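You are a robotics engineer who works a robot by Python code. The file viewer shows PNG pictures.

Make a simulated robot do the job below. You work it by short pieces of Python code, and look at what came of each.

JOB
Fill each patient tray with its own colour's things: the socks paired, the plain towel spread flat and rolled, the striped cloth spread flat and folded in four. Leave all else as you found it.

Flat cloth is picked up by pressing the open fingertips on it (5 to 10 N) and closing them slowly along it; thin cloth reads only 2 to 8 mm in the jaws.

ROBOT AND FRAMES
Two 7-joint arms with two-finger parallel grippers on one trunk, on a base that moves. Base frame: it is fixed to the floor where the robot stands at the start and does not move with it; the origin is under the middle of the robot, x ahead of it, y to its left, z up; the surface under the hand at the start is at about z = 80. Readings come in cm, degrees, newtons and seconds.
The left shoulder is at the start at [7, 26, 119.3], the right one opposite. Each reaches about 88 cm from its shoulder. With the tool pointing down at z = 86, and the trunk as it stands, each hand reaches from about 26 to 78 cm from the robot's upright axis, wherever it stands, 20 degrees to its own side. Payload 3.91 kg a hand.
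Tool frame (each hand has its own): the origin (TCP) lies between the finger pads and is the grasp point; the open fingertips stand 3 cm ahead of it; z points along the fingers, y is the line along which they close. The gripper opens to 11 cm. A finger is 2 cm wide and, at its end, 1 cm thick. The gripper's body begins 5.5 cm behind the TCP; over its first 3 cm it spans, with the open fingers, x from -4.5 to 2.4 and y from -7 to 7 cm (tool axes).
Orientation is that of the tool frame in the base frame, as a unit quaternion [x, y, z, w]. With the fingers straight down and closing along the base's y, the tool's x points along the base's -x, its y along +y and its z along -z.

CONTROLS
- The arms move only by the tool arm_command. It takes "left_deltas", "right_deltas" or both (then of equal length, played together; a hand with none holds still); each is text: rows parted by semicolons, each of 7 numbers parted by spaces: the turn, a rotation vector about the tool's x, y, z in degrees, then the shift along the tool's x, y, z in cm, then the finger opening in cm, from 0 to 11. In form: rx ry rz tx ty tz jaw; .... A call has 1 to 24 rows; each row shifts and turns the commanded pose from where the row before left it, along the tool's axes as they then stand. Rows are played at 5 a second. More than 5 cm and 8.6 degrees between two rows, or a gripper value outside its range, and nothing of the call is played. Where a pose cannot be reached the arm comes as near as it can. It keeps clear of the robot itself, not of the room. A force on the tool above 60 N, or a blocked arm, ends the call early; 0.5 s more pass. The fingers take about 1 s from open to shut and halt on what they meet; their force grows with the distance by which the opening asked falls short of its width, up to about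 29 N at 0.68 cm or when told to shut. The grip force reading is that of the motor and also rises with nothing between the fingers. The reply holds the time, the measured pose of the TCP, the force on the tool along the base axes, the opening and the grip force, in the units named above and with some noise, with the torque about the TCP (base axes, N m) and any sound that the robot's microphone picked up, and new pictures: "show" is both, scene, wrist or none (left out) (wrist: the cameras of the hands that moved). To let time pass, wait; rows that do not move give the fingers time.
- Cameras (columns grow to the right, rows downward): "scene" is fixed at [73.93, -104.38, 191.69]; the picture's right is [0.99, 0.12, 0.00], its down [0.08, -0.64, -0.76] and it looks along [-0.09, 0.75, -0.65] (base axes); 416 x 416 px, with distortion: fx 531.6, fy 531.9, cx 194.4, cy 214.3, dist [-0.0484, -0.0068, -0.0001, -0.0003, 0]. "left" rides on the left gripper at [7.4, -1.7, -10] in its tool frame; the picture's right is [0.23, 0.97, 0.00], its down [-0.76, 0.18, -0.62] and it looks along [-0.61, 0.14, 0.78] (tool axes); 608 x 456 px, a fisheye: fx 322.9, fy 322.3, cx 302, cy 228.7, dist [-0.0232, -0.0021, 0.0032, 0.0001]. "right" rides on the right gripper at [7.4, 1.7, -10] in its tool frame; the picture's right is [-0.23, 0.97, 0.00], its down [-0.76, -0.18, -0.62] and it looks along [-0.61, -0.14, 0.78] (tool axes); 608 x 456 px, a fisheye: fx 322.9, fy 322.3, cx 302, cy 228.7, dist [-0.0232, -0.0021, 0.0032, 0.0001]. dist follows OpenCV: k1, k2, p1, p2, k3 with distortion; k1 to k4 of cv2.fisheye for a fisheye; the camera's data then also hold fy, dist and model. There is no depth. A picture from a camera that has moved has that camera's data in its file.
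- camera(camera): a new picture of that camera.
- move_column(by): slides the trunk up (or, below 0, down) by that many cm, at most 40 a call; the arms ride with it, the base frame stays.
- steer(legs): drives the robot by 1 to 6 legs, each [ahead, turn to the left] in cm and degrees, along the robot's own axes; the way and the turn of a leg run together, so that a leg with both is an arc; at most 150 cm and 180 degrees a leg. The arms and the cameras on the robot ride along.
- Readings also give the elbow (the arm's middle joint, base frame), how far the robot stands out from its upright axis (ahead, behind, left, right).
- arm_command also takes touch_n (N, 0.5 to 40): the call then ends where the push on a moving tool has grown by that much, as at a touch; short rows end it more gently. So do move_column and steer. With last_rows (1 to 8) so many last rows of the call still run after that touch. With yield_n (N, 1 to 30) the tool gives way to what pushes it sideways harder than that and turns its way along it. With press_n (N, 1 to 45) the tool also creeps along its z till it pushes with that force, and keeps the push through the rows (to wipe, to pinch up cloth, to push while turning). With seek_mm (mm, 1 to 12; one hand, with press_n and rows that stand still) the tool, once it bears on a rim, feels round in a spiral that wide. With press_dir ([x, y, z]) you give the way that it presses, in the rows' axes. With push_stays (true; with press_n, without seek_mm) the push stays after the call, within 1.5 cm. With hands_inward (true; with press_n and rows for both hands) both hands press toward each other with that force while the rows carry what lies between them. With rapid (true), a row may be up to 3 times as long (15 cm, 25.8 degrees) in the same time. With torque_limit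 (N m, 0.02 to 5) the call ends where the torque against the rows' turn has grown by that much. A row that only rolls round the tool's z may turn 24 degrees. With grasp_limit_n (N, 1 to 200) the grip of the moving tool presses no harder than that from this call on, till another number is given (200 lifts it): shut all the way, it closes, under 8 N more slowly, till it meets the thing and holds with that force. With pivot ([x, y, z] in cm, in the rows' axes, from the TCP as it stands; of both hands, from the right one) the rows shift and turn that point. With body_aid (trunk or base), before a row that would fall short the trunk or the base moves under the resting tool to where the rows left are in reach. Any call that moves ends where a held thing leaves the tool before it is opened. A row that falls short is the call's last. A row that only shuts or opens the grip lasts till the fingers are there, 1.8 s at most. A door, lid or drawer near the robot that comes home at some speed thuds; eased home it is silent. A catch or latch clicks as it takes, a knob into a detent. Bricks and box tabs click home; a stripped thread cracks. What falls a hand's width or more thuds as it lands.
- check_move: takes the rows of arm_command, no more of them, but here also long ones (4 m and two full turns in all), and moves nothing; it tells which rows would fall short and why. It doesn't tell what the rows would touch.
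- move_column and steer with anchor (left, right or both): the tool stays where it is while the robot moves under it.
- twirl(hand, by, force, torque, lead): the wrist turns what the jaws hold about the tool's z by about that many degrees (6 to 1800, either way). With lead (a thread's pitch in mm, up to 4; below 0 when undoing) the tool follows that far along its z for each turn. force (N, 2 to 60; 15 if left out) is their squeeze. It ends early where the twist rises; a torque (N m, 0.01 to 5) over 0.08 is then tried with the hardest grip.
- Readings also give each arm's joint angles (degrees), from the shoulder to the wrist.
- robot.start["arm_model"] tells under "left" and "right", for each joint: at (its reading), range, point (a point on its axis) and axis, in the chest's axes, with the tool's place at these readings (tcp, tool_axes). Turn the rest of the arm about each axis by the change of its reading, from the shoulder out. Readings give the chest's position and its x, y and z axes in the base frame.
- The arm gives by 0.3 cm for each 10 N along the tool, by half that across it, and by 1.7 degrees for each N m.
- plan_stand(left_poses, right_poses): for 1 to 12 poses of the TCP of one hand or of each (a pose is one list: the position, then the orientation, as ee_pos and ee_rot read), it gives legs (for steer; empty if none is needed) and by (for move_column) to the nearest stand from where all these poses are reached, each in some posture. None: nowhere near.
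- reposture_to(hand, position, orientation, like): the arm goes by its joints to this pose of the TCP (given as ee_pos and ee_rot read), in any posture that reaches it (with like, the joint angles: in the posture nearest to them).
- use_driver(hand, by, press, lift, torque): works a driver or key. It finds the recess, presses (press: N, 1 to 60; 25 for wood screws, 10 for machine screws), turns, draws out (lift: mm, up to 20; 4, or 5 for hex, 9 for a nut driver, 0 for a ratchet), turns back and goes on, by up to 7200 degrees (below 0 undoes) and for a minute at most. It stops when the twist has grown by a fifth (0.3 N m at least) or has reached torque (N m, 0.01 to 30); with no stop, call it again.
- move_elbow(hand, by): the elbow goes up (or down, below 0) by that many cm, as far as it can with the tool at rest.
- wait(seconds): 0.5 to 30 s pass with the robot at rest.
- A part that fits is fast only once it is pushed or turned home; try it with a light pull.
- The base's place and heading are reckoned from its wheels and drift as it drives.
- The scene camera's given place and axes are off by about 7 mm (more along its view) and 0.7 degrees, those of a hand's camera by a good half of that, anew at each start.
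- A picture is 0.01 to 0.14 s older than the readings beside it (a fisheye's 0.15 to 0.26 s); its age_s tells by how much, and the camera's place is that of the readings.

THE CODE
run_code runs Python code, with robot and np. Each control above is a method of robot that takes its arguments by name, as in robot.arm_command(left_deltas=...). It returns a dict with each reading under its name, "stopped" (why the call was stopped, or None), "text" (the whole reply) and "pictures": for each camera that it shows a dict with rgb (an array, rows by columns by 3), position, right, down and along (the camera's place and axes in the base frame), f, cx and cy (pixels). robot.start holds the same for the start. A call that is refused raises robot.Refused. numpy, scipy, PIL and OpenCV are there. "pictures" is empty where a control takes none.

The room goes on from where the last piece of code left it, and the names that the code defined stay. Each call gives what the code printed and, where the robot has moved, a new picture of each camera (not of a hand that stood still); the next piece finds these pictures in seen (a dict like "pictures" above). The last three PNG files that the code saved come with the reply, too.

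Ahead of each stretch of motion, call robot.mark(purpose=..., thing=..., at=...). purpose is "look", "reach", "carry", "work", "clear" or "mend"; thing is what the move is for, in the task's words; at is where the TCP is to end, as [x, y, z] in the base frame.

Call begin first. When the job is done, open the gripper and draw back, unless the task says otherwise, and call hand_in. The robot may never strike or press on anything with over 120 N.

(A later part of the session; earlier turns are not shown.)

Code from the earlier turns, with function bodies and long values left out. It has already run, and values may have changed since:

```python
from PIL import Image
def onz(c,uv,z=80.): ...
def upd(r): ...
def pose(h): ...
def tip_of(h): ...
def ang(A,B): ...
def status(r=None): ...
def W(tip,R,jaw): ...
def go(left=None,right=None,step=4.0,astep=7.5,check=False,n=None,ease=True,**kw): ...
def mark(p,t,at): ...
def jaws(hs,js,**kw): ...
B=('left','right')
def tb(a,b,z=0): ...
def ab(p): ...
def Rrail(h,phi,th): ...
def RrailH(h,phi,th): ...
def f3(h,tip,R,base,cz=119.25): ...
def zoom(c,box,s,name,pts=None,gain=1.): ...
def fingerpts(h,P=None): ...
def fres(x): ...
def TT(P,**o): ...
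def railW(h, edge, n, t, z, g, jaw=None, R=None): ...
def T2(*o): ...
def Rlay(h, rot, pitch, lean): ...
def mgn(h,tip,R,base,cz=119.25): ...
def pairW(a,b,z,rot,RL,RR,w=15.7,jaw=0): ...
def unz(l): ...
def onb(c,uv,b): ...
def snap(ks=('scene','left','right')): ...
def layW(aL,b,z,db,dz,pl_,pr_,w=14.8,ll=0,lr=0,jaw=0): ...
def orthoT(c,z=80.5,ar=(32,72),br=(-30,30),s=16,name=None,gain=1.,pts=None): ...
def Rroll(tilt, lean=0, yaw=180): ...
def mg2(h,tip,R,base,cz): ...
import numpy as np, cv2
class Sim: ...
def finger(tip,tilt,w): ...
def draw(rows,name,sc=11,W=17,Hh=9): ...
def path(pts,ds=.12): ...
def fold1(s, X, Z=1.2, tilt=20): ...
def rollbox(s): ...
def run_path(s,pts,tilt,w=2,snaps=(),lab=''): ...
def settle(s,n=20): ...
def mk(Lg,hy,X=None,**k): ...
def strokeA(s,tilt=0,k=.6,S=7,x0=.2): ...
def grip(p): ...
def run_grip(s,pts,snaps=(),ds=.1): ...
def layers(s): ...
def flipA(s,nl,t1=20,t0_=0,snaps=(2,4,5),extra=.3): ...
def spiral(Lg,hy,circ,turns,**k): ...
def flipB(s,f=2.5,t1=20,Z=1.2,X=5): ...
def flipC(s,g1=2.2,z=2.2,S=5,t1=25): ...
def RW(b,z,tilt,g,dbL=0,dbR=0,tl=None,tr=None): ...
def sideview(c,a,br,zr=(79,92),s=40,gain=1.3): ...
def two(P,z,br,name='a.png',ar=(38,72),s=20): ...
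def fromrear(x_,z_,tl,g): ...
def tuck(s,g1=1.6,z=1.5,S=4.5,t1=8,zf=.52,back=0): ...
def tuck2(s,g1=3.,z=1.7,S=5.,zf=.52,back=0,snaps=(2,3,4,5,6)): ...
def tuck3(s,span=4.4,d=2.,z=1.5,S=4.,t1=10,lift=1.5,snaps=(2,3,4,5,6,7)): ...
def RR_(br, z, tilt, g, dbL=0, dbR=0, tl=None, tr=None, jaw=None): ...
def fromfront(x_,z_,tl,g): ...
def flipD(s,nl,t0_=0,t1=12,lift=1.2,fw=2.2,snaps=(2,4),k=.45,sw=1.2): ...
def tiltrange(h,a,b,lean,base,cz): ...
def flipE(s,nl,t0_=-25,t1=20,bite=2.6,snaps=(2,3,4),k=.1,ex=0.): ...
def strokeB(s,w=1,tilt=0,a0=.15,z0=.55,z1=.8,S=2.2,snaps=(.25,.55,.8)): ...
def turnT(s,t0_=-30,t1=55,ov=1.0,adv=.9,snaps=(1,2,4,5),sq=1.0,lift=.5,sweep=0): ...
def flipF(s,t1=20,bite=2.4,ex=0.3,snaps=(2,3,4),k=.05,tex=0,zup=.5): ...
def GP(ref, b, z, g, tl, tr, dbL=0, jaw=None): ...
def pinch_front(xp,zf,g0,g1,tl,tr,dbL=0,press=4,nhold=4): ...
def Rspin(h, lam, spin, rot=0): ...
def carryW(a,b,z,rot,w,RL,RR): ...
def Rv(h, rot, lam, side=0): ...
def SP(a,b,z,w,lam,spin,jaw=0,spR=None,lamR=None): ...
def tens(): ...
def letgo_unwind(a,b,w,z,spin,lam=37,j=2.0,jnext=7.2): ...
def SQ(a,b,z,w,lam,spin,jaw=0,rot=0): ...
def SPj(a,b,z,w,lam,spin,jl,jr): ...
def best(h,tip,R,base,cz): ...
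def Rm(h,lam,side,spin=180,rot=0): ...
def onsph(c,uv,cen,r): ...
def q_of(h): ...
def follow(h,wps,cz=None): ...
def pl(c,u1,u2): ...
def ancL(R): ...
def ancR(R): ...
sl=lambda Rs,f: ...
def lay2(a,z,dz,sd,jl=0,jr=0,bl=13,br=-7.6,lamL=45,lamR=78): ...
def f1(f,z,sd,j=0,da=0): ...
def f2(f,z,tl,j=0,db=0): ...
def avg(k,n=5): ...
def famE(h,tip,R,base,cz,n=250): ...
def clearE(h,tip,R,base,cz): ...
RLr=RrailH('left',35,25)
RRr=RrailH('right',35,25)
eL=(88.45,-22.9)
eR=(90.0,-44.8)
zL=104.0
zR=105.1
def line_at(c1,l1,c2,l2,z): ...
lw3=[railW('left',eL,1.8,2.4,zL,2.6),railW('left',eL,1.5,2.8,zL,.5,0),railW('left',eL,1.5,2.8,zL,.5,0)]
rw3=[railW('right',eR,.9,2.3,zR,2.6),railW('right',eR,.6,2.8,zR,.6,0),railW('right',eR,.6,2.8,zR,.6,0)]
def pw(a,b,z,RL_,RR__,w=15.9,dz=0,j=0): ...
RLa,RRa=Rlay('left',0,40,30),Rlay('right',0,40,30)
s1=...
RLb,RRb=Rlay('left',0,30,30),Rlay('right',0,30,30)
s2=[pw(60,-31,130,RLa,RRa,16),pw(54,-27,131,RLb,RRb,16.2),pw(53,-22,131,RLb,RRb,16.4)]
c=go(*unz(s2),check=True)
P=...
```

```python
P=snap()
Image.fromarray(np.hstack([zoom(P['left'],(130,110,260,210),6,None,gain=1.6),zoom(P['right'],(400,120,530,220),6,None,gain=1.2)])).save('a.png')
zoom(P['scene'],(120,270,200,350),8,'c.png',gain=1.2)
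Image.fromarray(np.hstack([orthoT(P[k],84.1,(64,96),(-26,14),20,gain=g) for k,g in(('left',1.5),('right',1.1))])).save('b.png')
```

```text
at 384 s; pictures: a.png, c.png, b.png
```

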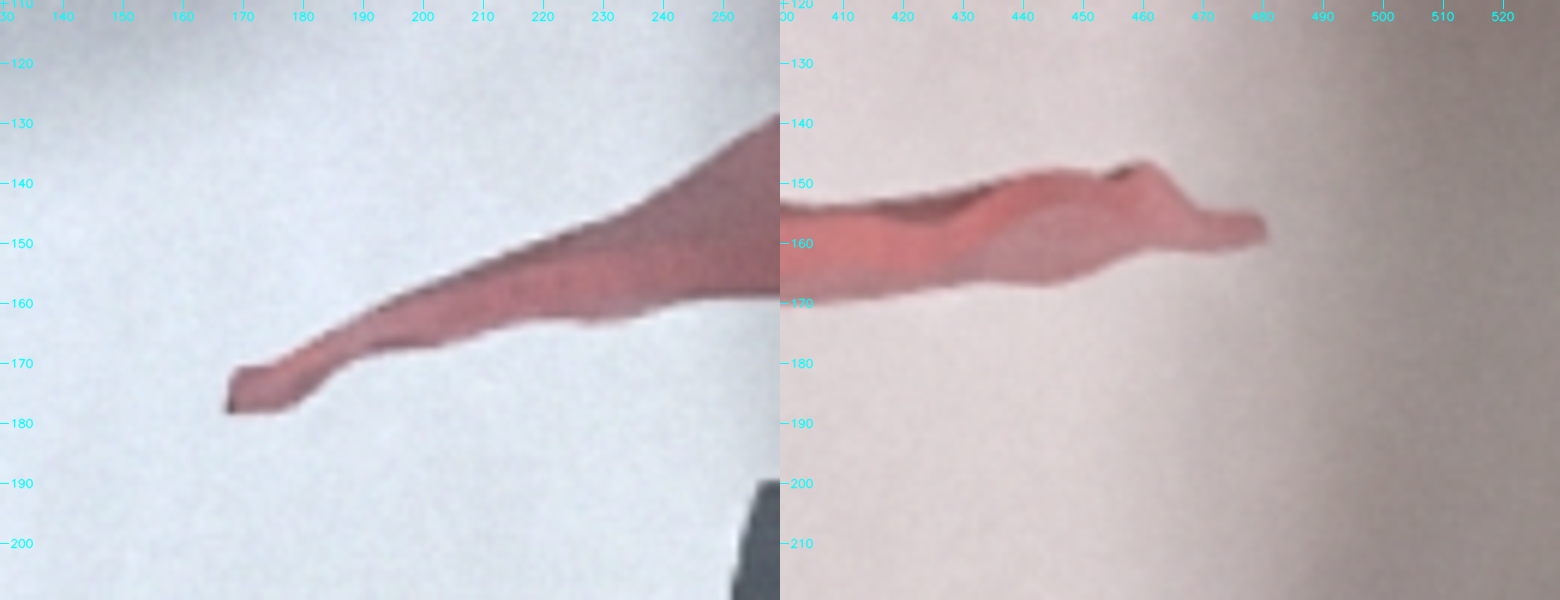

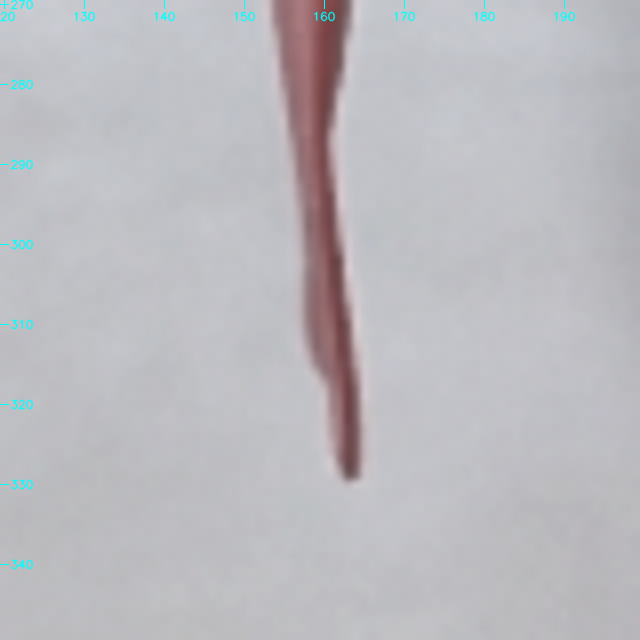

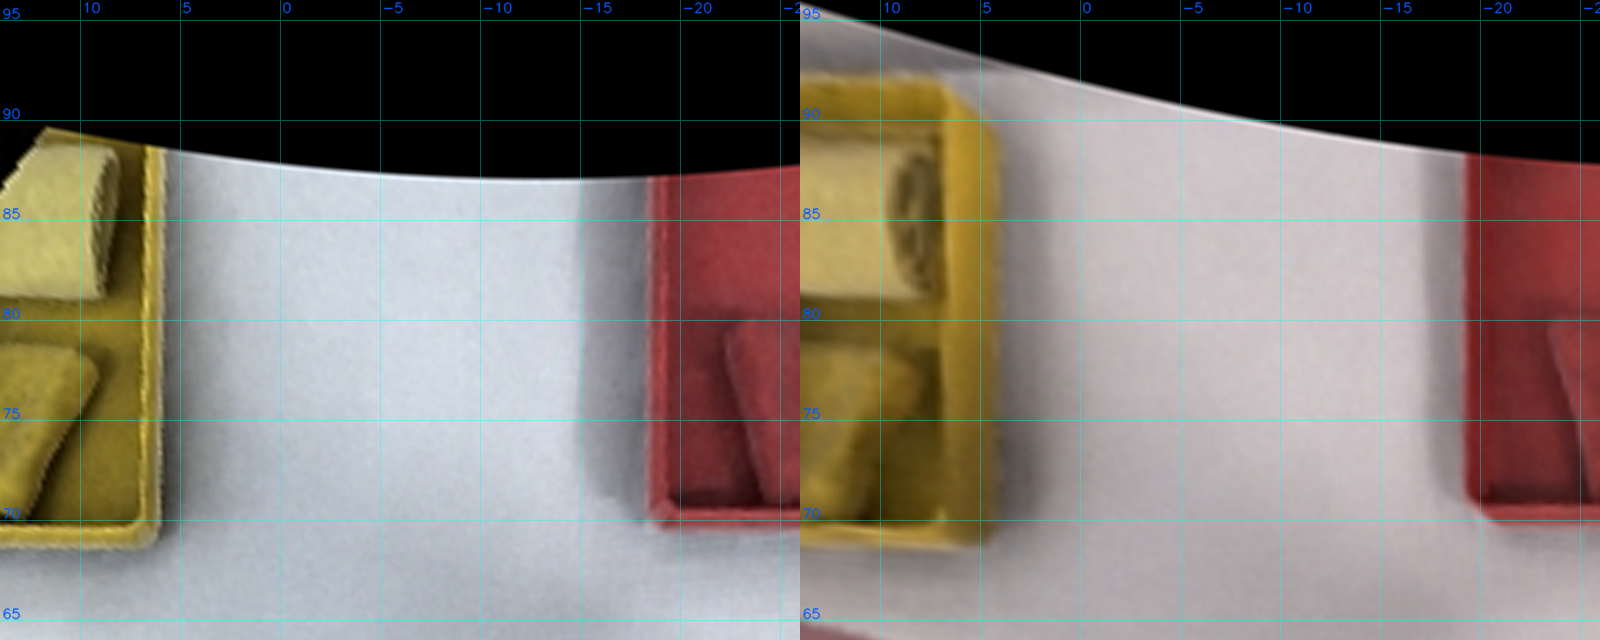

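```python
p,e=TT(P,right=(481,158),scene=(163,329.5));print(p,e)
for z in(90,91,92):print(z,ab(onz(P['left'],(168,175),z)),ab(onz(P['right'],(481,158),z)),ab(onz(P['scene'],(163,329.5),z)))
print(ab(tip_of('left')),ab(tip_of('right')))
```

```text
[ 55.92 -37.55  96.58] [0.06, 0.06]
90 [[ 52.2  -14.52  90.  ]] [[ 56.19 -37.44  90.  ]] [[ 55.12 -32.58  90.  ]]
91 [[ 52.24 -14.36  91.  ]] [[ 56.16 -37.46  91.  ]] [[ 55.23 -33.33  91.  ]]
92 [[ 52.28 -14.21  92.  ]] [[ 56.13 -37.47  92.  ]] [[ 55.34 -34.09  92.  ]]
[ 53.02 -13.66 131.09] [ 52.96 -30.12 131.12]
at 384 s; pictures: none, as the robot has not moved
```

```python
def lw_(a,b,z,pi,le=28,w=16.6,j=0):return pw(a,b,z,Rlay('left',0,pi,le),Rlay('right',0,pi,le),w,0,j)
s1=[lw_(62,-12,129,32),lw_(75,-3.2,125,32),lw_(80.5,-2.7,119,30)]
s2=[lw_(79.5,-2.7,116.5,29),lw_(75,-2.8,114,27),lw_(64,-3.2,107,22),lw_(53.5,-3.7,97,14),lw_(45,-4.1,87,6,25),lw_(41.6,-4.2,82.6,2,22)]
follow('left',unz(s1+s2)[0]);follow('right',unz(s1+s2)[1])
c=go(*unz(s1+s2),check=True)
if 'every row' in c['text']:
    mark('work','red plain towel',s2[-1][0][0])
    go(*unz(s1),step=3);status()
    P=snap()
    zoom(P['scene'],(190,150,340,330),6,'c.png',gain=1.1)
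```

```text
left [116  26 -96 131 -65 -18  18] mg 13 elbow [ 56.  32. 155.]
left [105  42 -97 111 -54 -12 -21] mg 29 elbow [ 55.  42. 147.]
left [ 97  39 -99  96 -47  -8 -33] mg 36 elbow [ 56.  40. 144.]
left [ 95  40 -99  97 -46 -10 -33] mg 38 elbow [ 56.  40. 142.]
left [  93   42 -100  106  -46  -15  -28] mg 38 elbow [ 56.  41. 141.]
left [  85   43 -103  122  -45  -28  -20] mg 22 elbow [ 55.  42. 137.]
left [  70   41 -107  126  -36  -39  -23] mg 18 elbow [ 53.  42. 129.]
left [  55   36 -111  119  -28  -42  -29] mg 25 elbow [ 51.  39. 121.]
left [  51   32 -113  113  -28  -42  -28] mg 31 elbow [ 50.  37. 118.]
right [ 121   41 -110  122  -41   -1  -22] mg 21 elbow [ 36. -54. 155.]
right [ 110   19 -111   92  -36    3  -28] mg 36 elbow [ 46. -43. 152.]
right [ 102   12 -114   74  -32   10  -35] mg 33 elbow [ 49. -39. 147.]
right [ 100   13 -114   76  -32    8  -35] mg 32 elbow [ 49. -39. 146.]
right [  99   17 -114   86  -32    2  -33] mg 32 elbow [ 48. -42. 145.]
right [  94   23 -116  106  -31  -12  -28] mg 30 elbow [ 47. -45. 141.]
right [  83   25 -121  113  -27  -21  -30] mg 25 elbow [ 46. -47. 134.]
right [  71   23 -127  109  -24  -25  -32] mg 20 elbow [ 44. -45. 126.]
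right [  66   20 -128  105  -25  -26  -31] mg 18 elbow [ 43. -43. 123.]
24 rows; every row is in reach
left tip [ 79.95  10.71 119.14] gap 0.33 F [-0.3, -1.4, 0.1] gripF 10.9 q [97.6, 38.7, -99.1, 96.5, -47.2, -9.0, -31.9]
right tip [ 80.99  -5.8  119.07] gap 1.36 F [0.2, -0.2, -0.2] gripF 11.1 q [102.3, 13.1, -113.1, 74.7, -32.8, 9.6, -35.8]
t 387.1 stopped None base [10.68, -0.04, -5.8] chest z 140.08
at 389 s; pictures: scene, right, left, c.png
```

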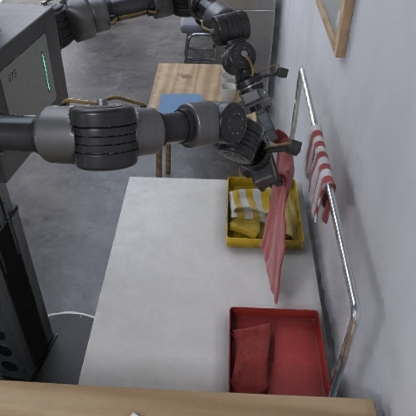

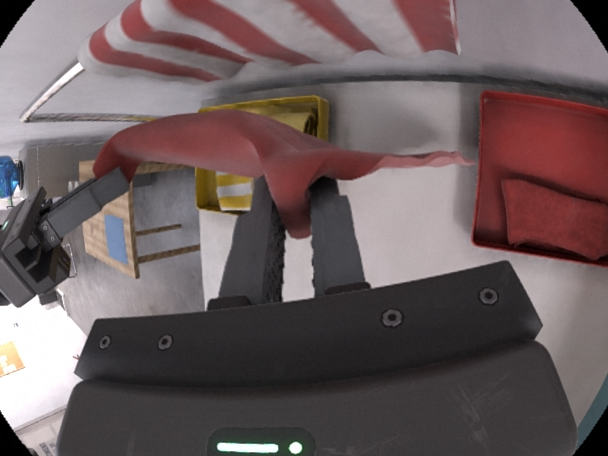

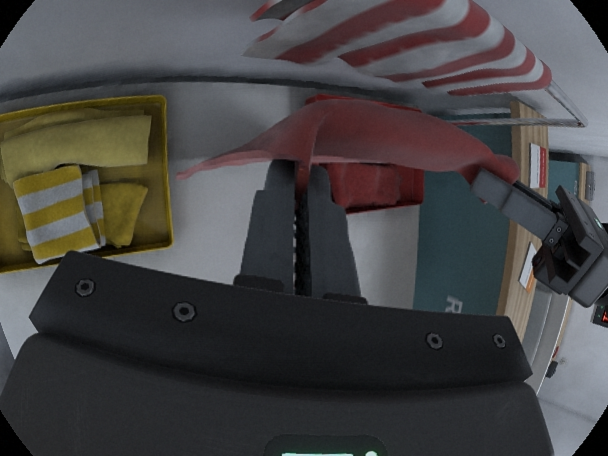

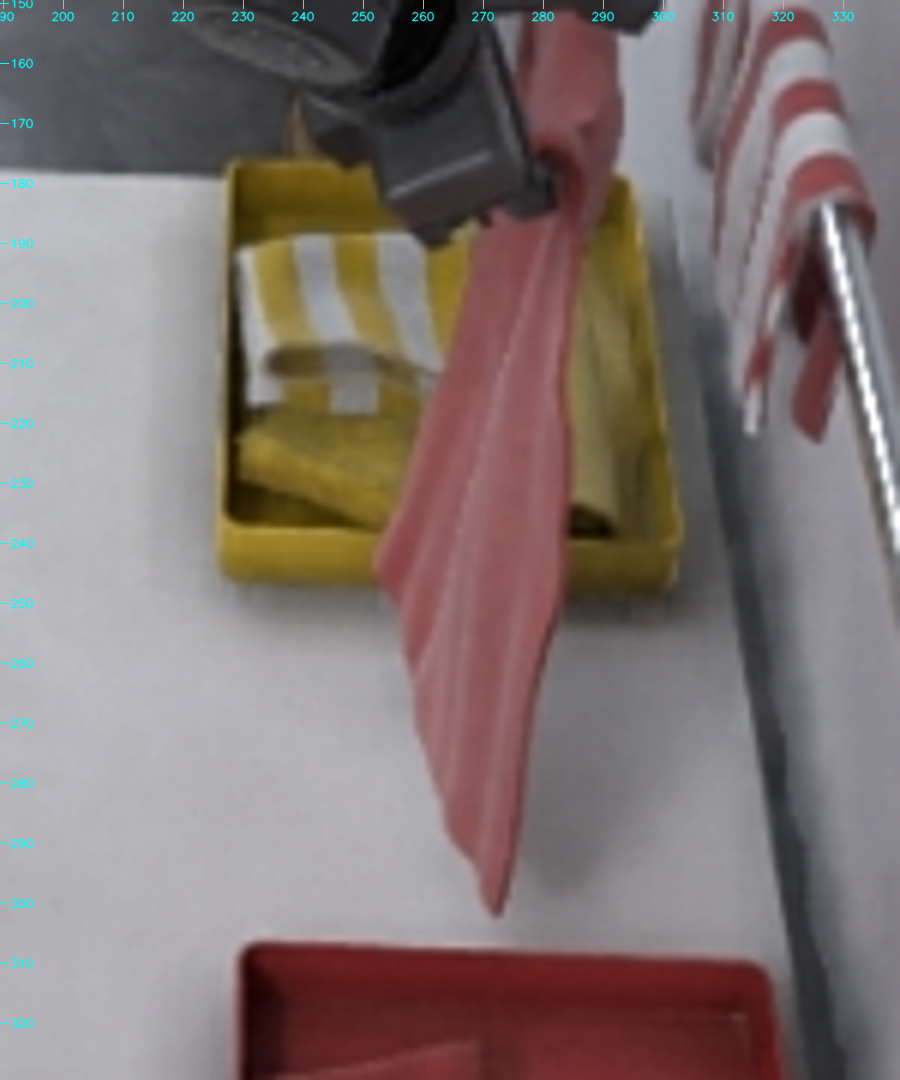

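```python
print(TT(P,left=(177,177),scene=(252,244)),TT(P,right=(475,162),scene=(272,302)))
mark('work','red plain towel',s2[-1][0][0])
go(*unz(s2),step=3);status()
P=snap();two(P,80.5,(-23,11),'a.png',ar=(36,88),s=17)
```

```text
(array([78.71,  5.41, 82.5 ]), [1.17, 1.17]) (array([ 82.3 , -18.48,  84.8 ]), [0.43, 0.43])
left tip [41.1   6.79 82.8 ] gap 0.33 F [-0.7, -0.8, 0.1] gripF 10.8 q [52.3, 31.5, -114.5, 113.4, -28.3, -41.8, -26.7]
right tip [42.37 -9.81 82.63] gap 1.38 F [0.4, -0.1, 0.0] gripF 12.0 q [64.0, 21.8, -125.0, 105.4, -27.5, -26.2, -32.8]
t 394.0 stopped None base [10.68, -0.04, -5.8] chest z 140.09
at 394 s; pictures: scene, right, left, a.png
```

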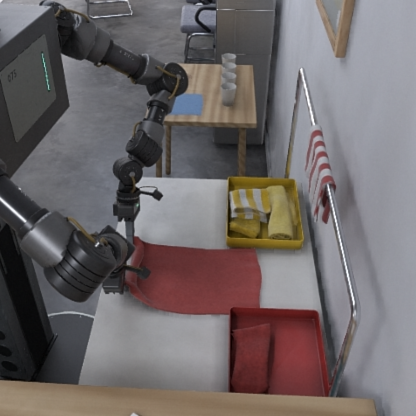

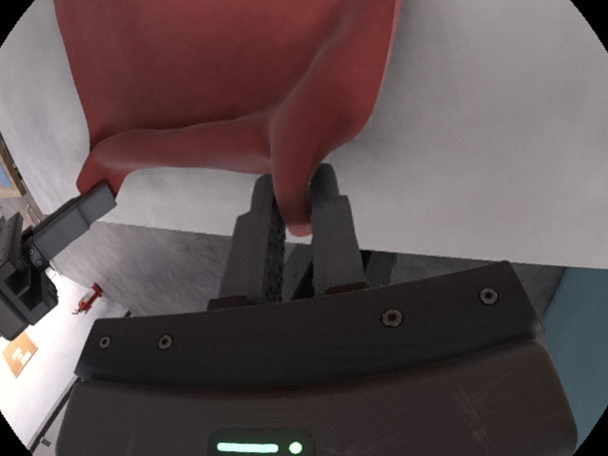

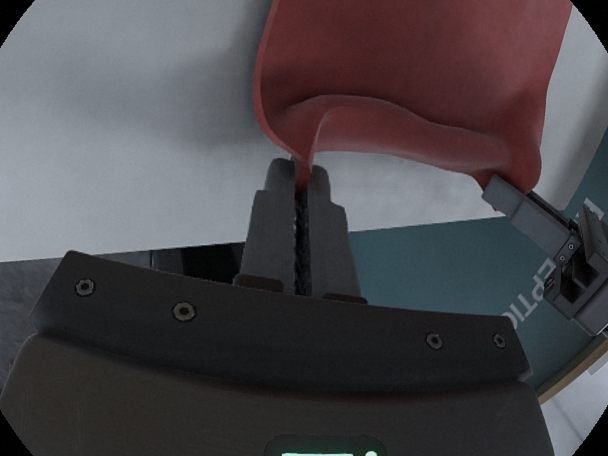

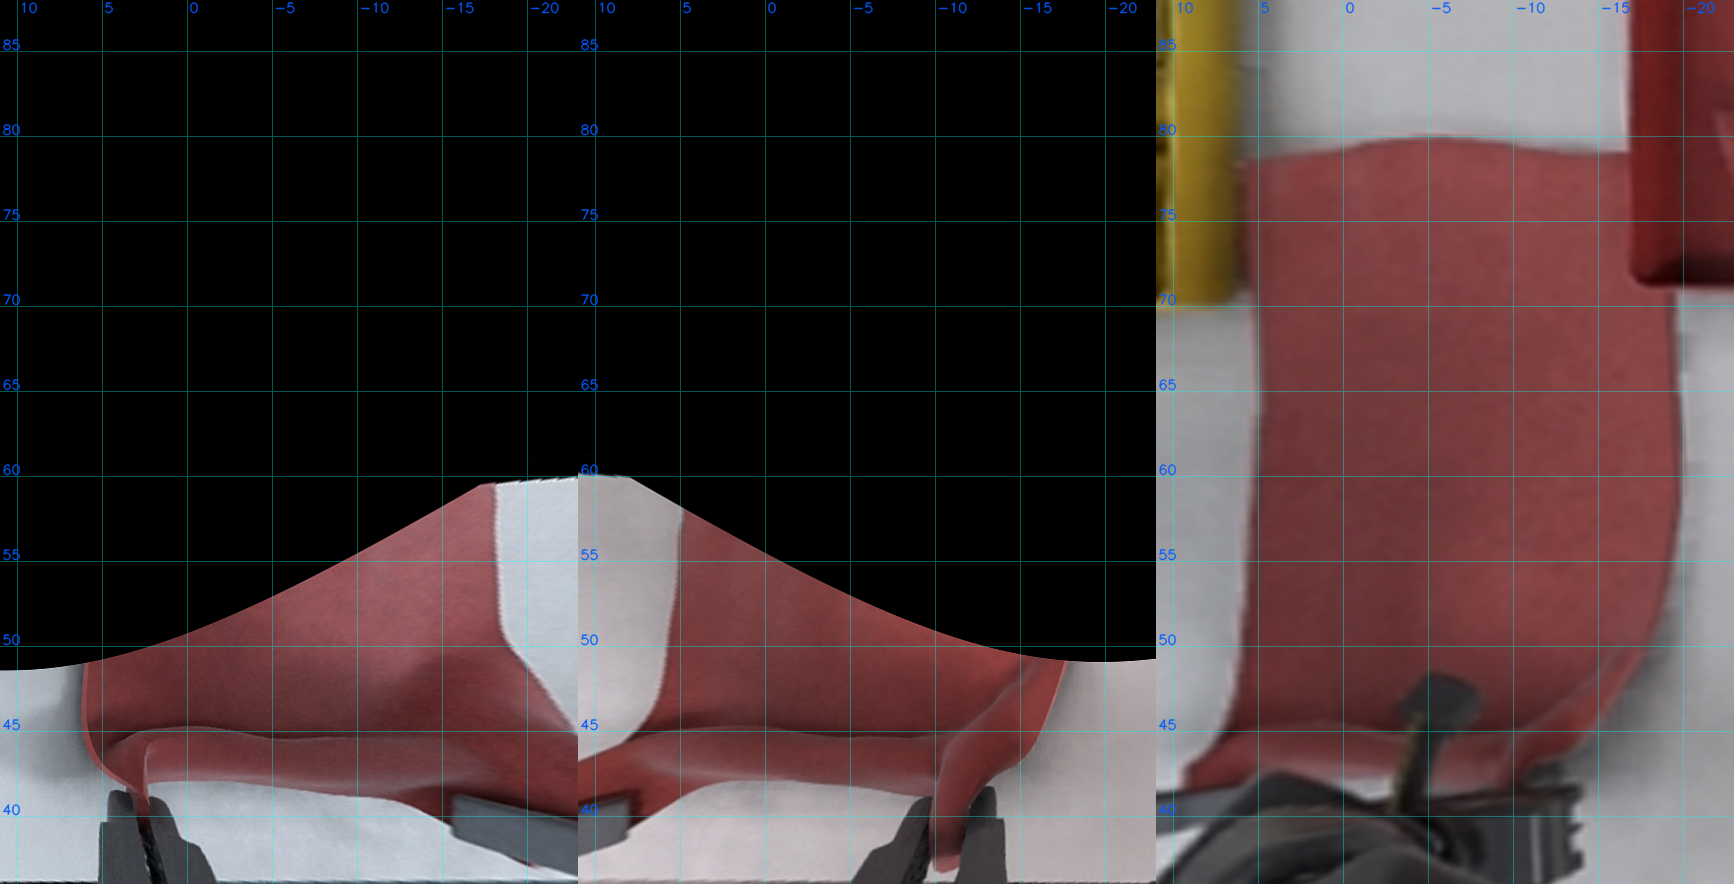

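```python
zoom(P['left'],(230,50,570,230),5,'a.png',gain=1.9)
zoom(P['right'],(60,40,400,250),5,'b.png',gain=1.5)
zoom(P['scene'],(110,220,190,320),9,'c.png',gain=1.3)
```

```text
at 394 s; pictures: a.png, b.png, c.png
```

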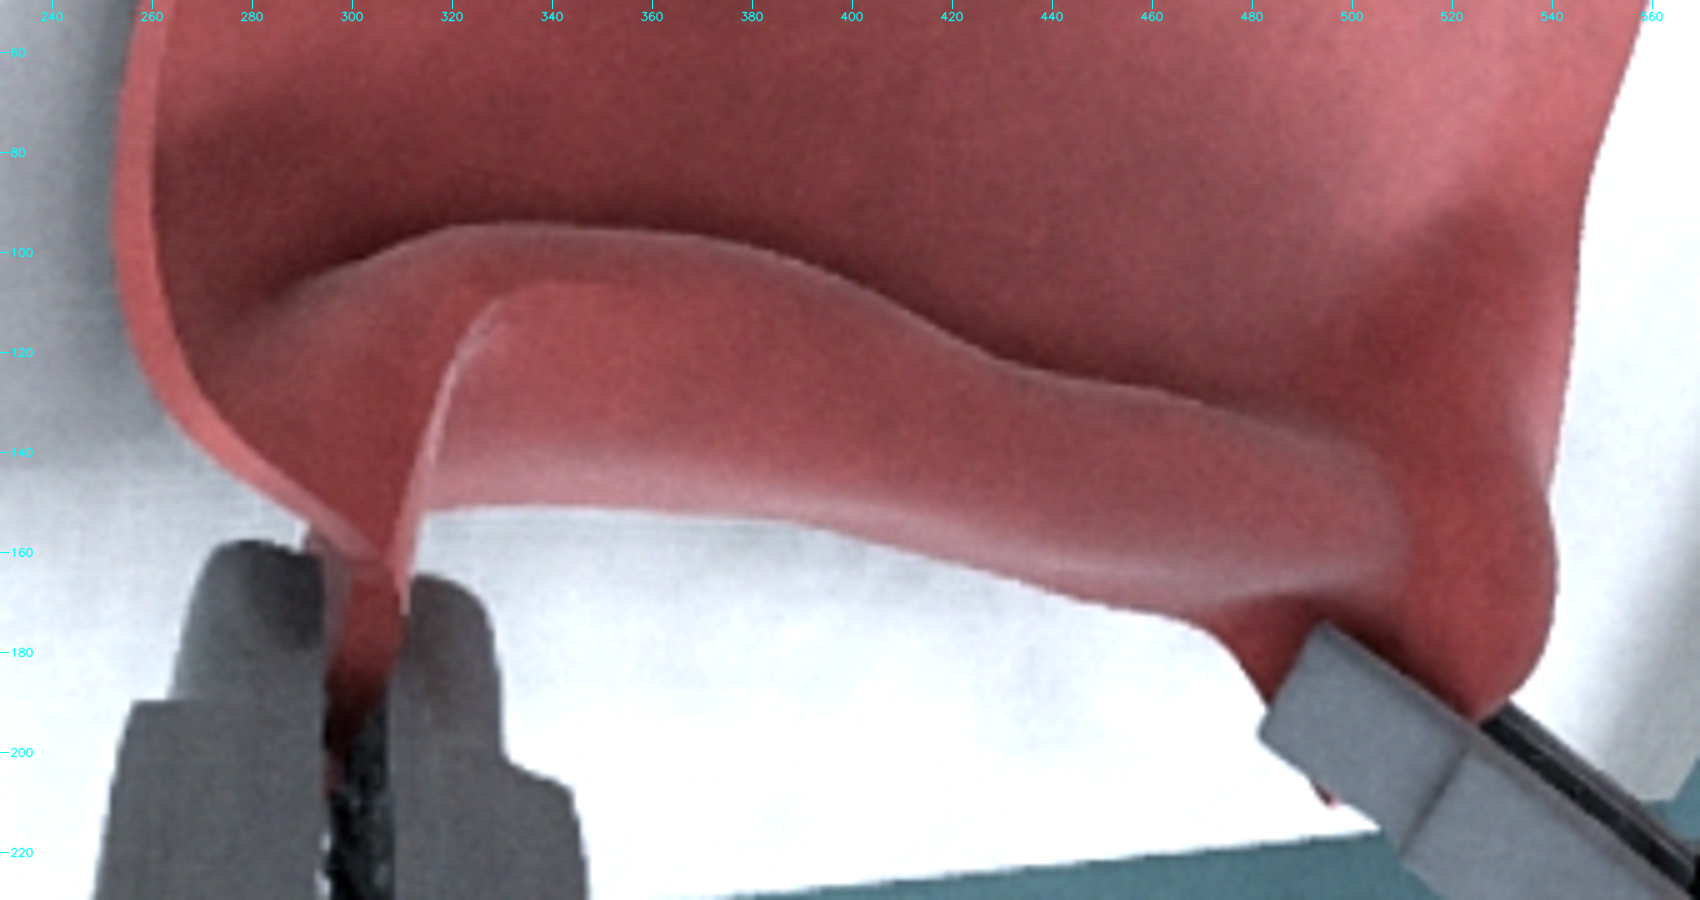

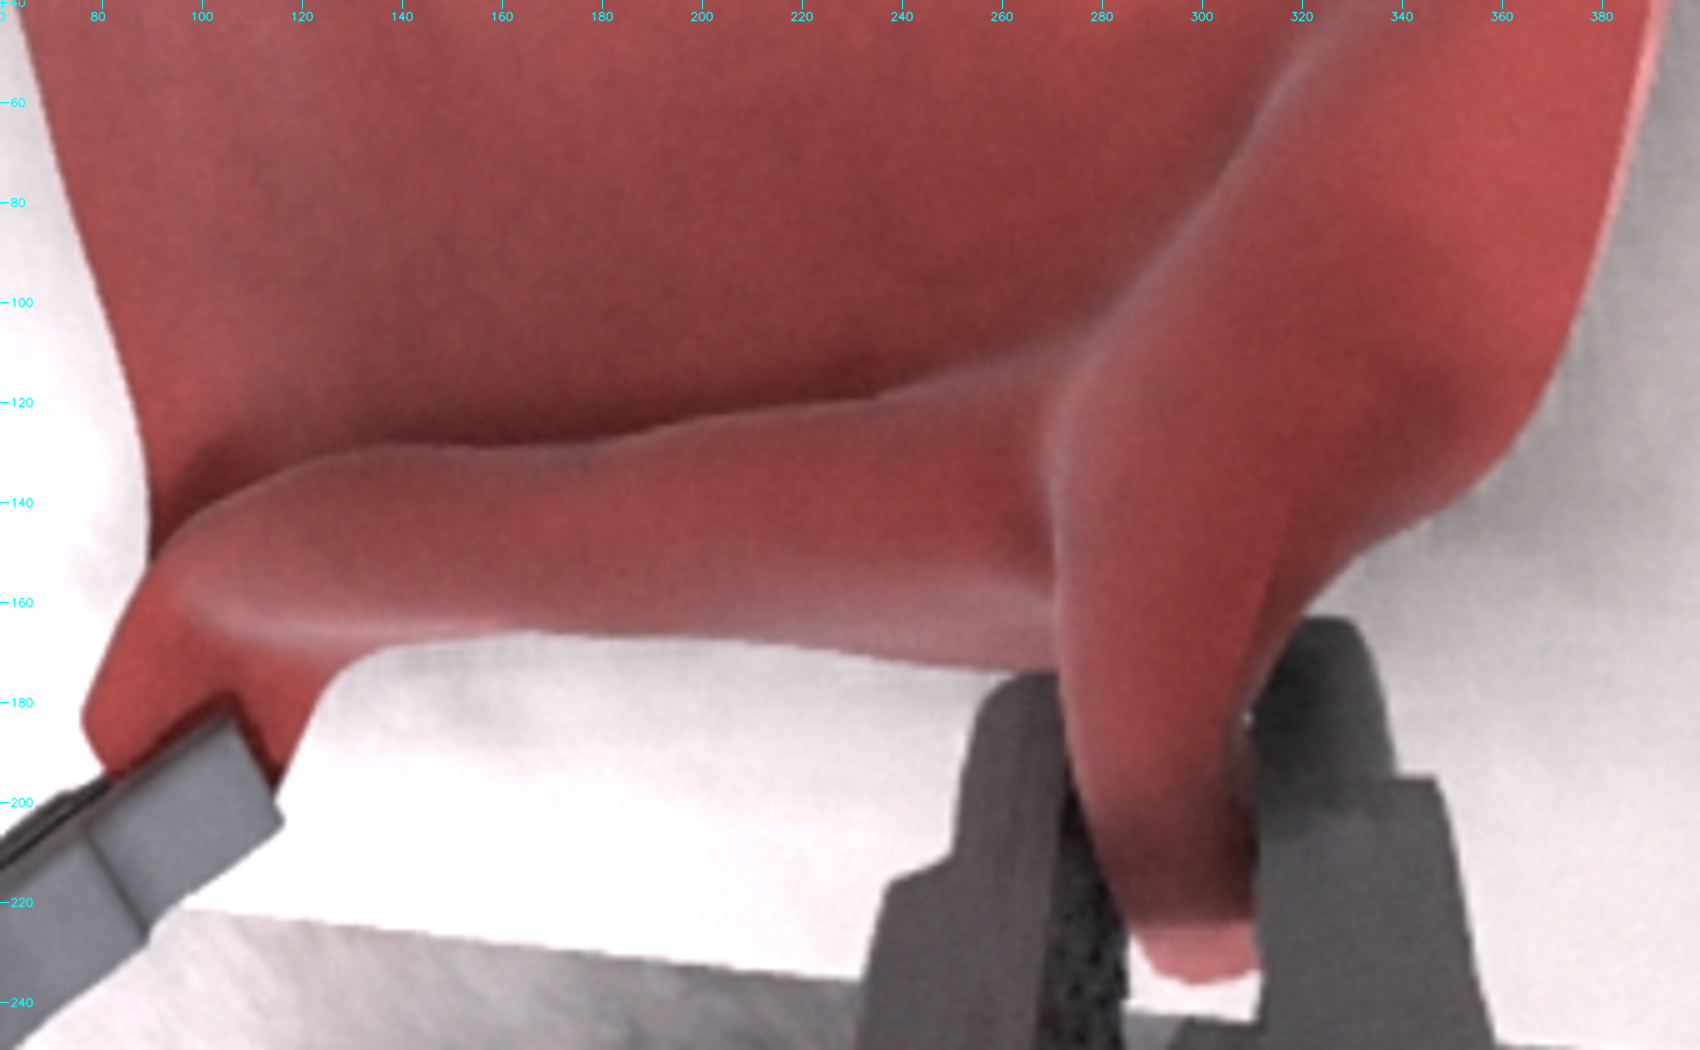

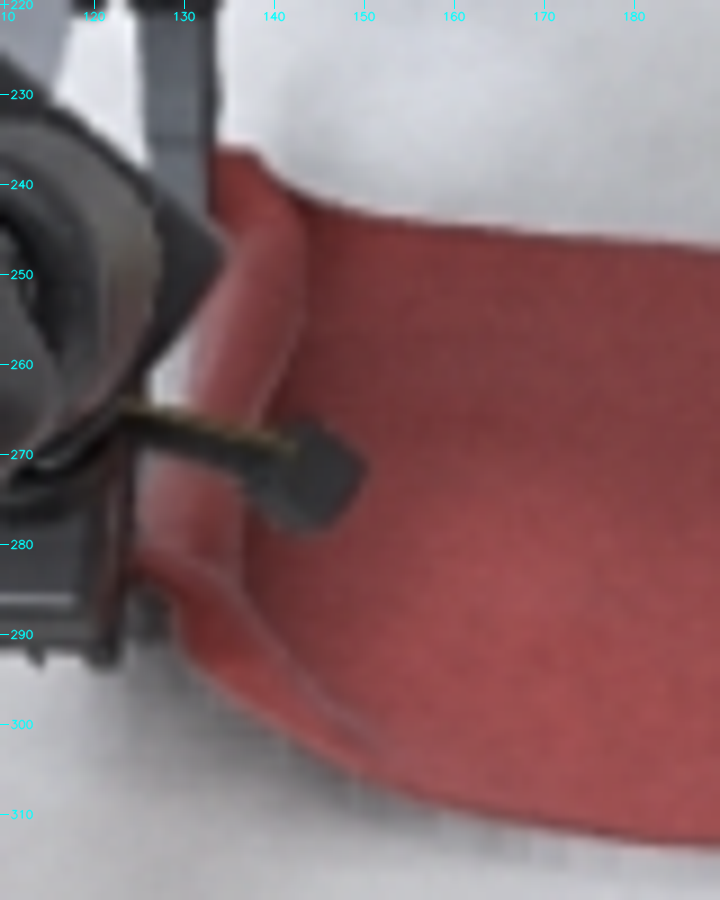

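```python
def rl(a,bl,zl,jl,br,zr,jr,pi=-4,le=22):return W(tb(a,bl,zl),Rlay('left',0,pi,le),jl),W(tb(a,br,zr),Rlay('right',0,pi,le),jr)
s=[rl(40.2,4.2,82.4,0,-12.8,82.6,0,-2),rl(38.9,4.2,82.2,0,-13.1,82.6,0,-6)]
rel=[rl(38.9,4.7,82.2,1.5,-14.0,82.8,3.2,-6),rl(38.9,5.4,82.2,2.8,-15.2,83.1,5.6,-6),rl(38.9,6.8,82.2,2.8,-17.2,83.2,5.6,-5),rl(38.9,8.5,82.4,2.8,-20.5,83.3,5.6,-4),rl(39.3,8.7,85,2.8,-21,86,5,-2)]
follow('left',unz(s+rel)[0]);follow('right',unz(s+rel)[1])
c=go(*unz(s+rel),check=True)
if 'every row' in c['text']:
    mark('work','red plain towel',s[-1][0][0])
    go(*unz(s),step=1.2)
    P1=snap(('left','right'))
    mark('clear','red plain towel',rel[-1][0][0])
    go(*unz(rel),n=9,ease=False);status()
    P=snap();two(P,80.5,(-23,11),'a.png',ar=(33,85),s=17)
    Image.fromarray(np.hstack([P1['left']['rgb'],P1['right']['rgb']])).save('b.png')
```

```text
left [  52   32 -114  113  -30  -38  -25] mg 31 elbow [ 50.  37. 118.]
left [  52   31 -114  112  -31  -34  -22] mg 32 elbow [ 50.  37. 118.]
left [  52   32 -114  112  -31  -34  -23] mg 31 elbow [ 50.  37. 118.]
left [  52   33 -115  113  -30  -34  -24] mg 31 elbow [ 50.  38. 119.]
left [  51   36 -115  114  -29  -35  -27] mg 30 elbow [ 49.  39. 119.]
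left [  51   38 -116  115  -27  -36  -30] mg 28 elbow [ 49.  41. 119.]
left [  53   40 -116  121  -29  -39  -27] mg 23 elbow [ 49.  42. 121.]
right [  64   21 -125  105  -30  -23  -30] mg 22 elbow [ 43. -44. 123.]
right [  64   21 -125  105  -32  -19  -28] mg 22 elbow [ 43. -44. 123.]
right [  65   23 -125  105  -31  -19  -29] mg 21 elbow [ 42. -45. 123.]
right [  65   24 -125  106  -31  -18  -30] mg 21 elbow [ 42. -46. 124.]
right [  66   27 -126  107  -30  -18  -33] mg 20 elbow [ 41. -48. 124.]
right [  67   32 -127  108  -28  -18  -37] mg 19 elbow [ 40. -50. 125.]
right [  70   34 -127  113  -29  -20  -36] mg 19 elbow [ 40. -52. 127.]
7 rows; every row is in reach
left tip [38.69 11.24 84.96] gap 2.83 F [-1.0, -0.7, 0.1] gripF 0.0 q [53.8, 38.7, -115.8, 120.4, -29.8, -39.8, -25.8]
right tip [ 40.59 -18.46  86.01] gap 5.15 F [0.4, -0.2, 0.3] gripF 0.1 q [67.2, 36.6, -123.2, 113.3, -32.0, -20.0, -37.9]
t 397.8 stopped None base [10.68, -0.04, -5.8] chest z 140.14
at 398 s; pictures: scene, right, left, a.png, b.png
```

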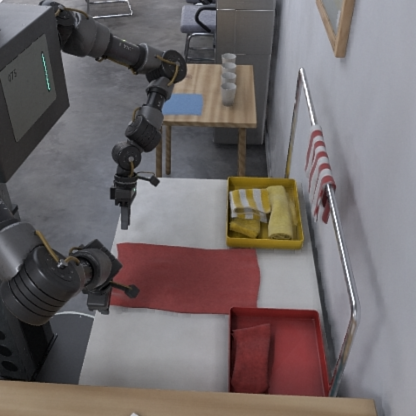

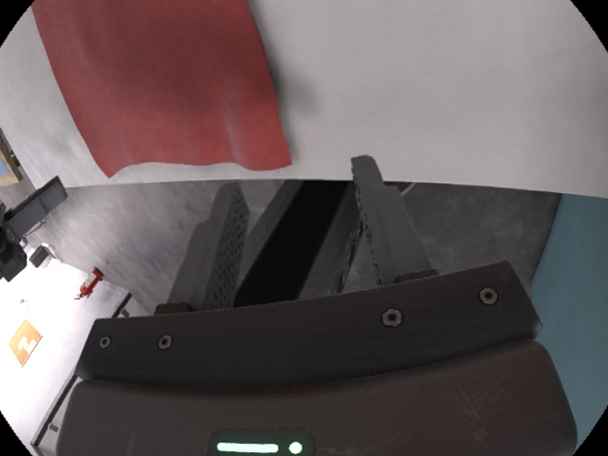

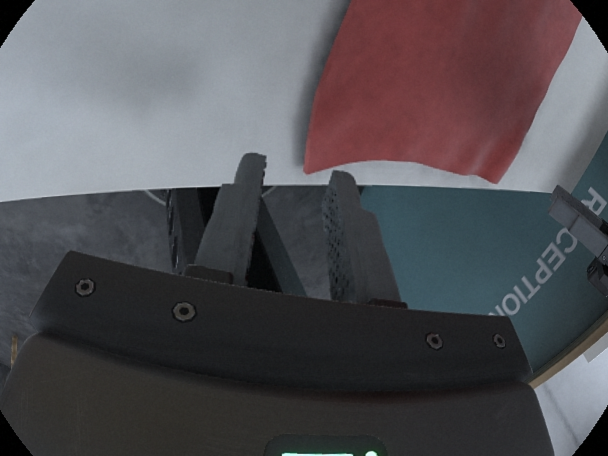

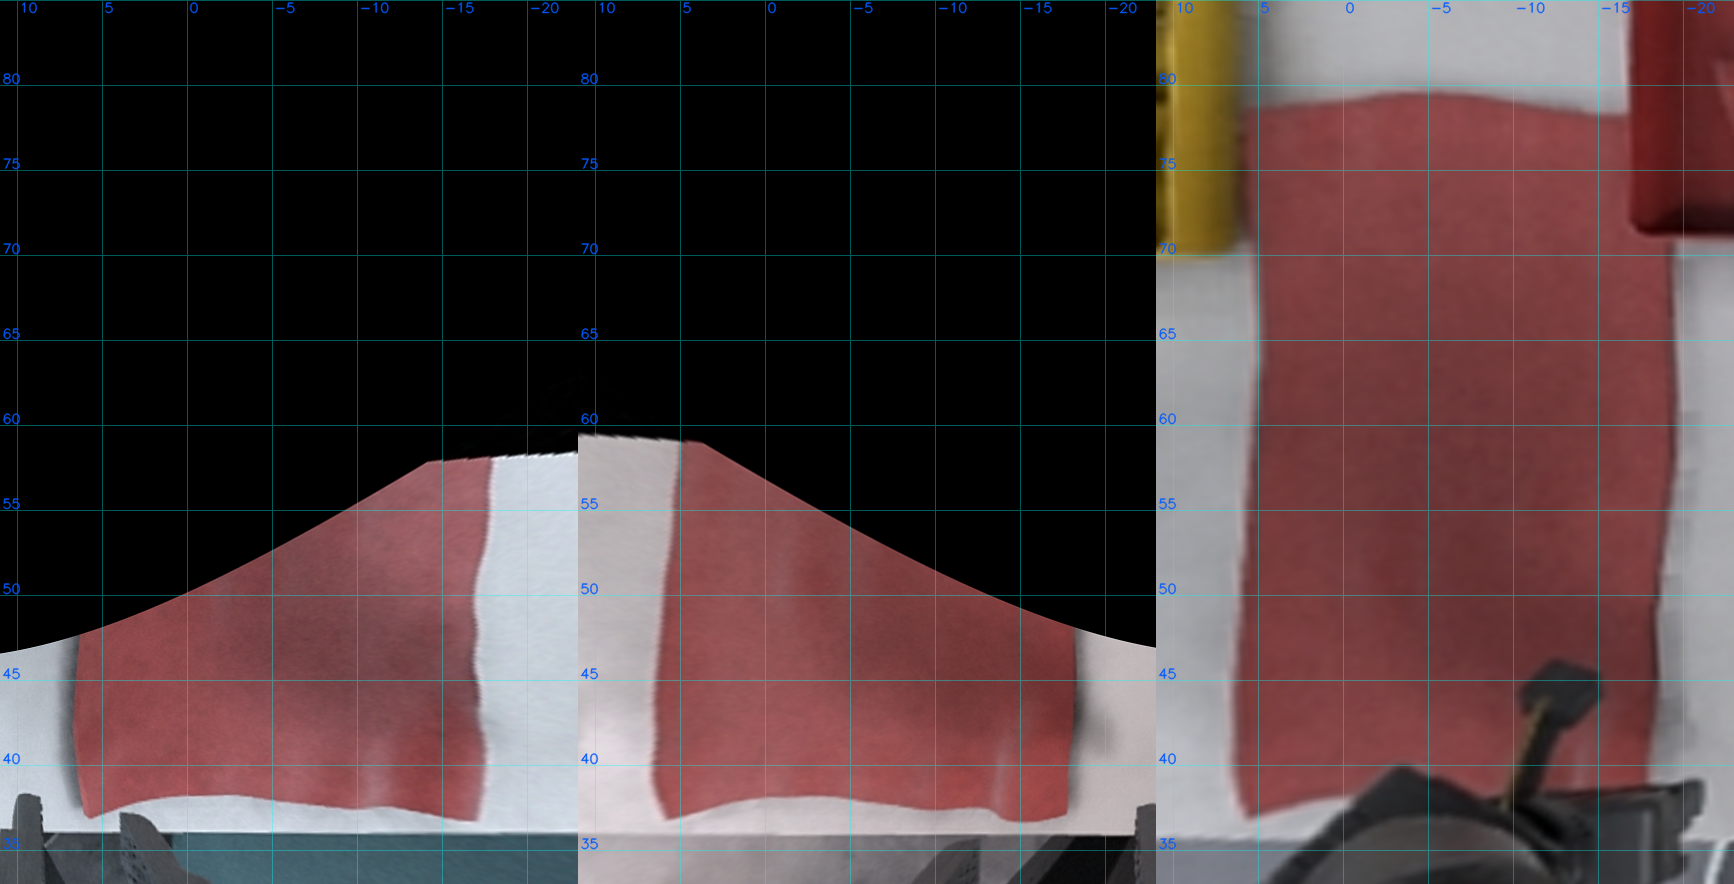

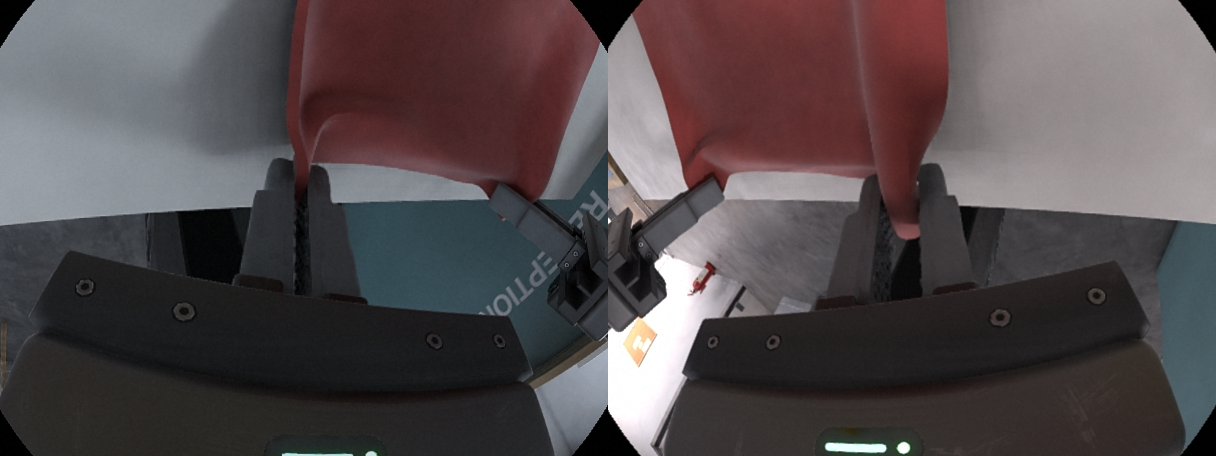

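```python
RL=Rv('left',0,76,0);RR=Rv('right',0,76,0)
lw=[W(tb(39,5,84.5),sl([pose('left')[1],RL],.75),3),W(tb(38.85,3.6,82.6),RL,3),W(tb(38.85,3.6,80.85),RL,3)]
rw=[W(tb(38.3,-17,85),sl([pose('right')[1],RR],.75),3.5),W(tb(37.85,-15.4,82.6),RR,3),W(tb(37.85,-15.4,80.85),RR,3)]
follow('left',lw);follow('right',rw)
c=go(lw,rw,check=True)
if 'every row' in c['text']:
    mark('reach','red plain towel',lw[-1][0])
    go(lw[:2],rw[:2],rapid=True,astep=13,step=2.5);go(lw[2:],rw[2:],step=1.5)
    jaws(B,[3]*4,press_n=5);status()
    jaws(B,[1.5,0],press_n=5);status()
    P=snap()
    Image.fromarray(np.hstack([zoom(P['left'],(200,70,400,260),4,None,gain=1.9),zoom(P['right'],(200,70,400,260),4,None,gain=1.4)])).save('a.png')
    two(P,80.5,(-22,10),'b.png',ar=(33,56),s=20)
```

```text
left [  61   24 -124  118  -38  -43  -73] mg 23 elbow [ 54.  32. 122.]
left [  61   19 -127  114  -37  -44  -92] mg 19 elbow [ 54.  28. 121.]
left [  59   19 -128  111  -34  -43  -96] mg 19 elbow [ 54.  28. 120.]
right [  71   22 -131  114  -33  -28  -90] mg 15 elbow [ 44. -45. 126.]
right [  69   16 -135  111  -30  -32 -110] mg 12 elbow [ 45. -42. 125.]
right [  67   16 -135  107  -29  -31 -113] mg 11 elbow [ 45. -41. 124.]
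14 rows; every row is in reach
left tip [38.59  6.03 80.55] gap 2.83 F [-1.1, 0.5, 4.4] gripF 0.0 q [58.5, 18.3, -126.4, 109.9, -34.7, -43.3, -96.5]
right tip [ 38.82 -12.84  80.58] gap 2.96 F [0.7, -0.7, 3.3] gripF 0.1 q [60.8, 21.3, -124.7, 106.8, -36.1, -32.9, -118.2]
t 402.1 stopped None base [10.68, -0.04, -5.8] chest z 140.11
left tip [38.59  5.96 80.58] gap 0.26 F [-0.5, -0.5, 4.4] gripF 15.1 q [58.3, 18.7, -126.4, 110.1, -33.7, -43.6, -97.3]
right tip [ 38.83 -12.78  80.57] gap 0.42 F [0.6, -0.1, 4.0] gripF 11.9 q [60.8, 21.3, -124.5, 106.7, -36.3, -32.7, -117.8]
t 404.5 stopped None base [10.68, -0.04, -5.8] chest z 140.1
at 405 s; pictures: scene, right, left, a.png, b.png
```

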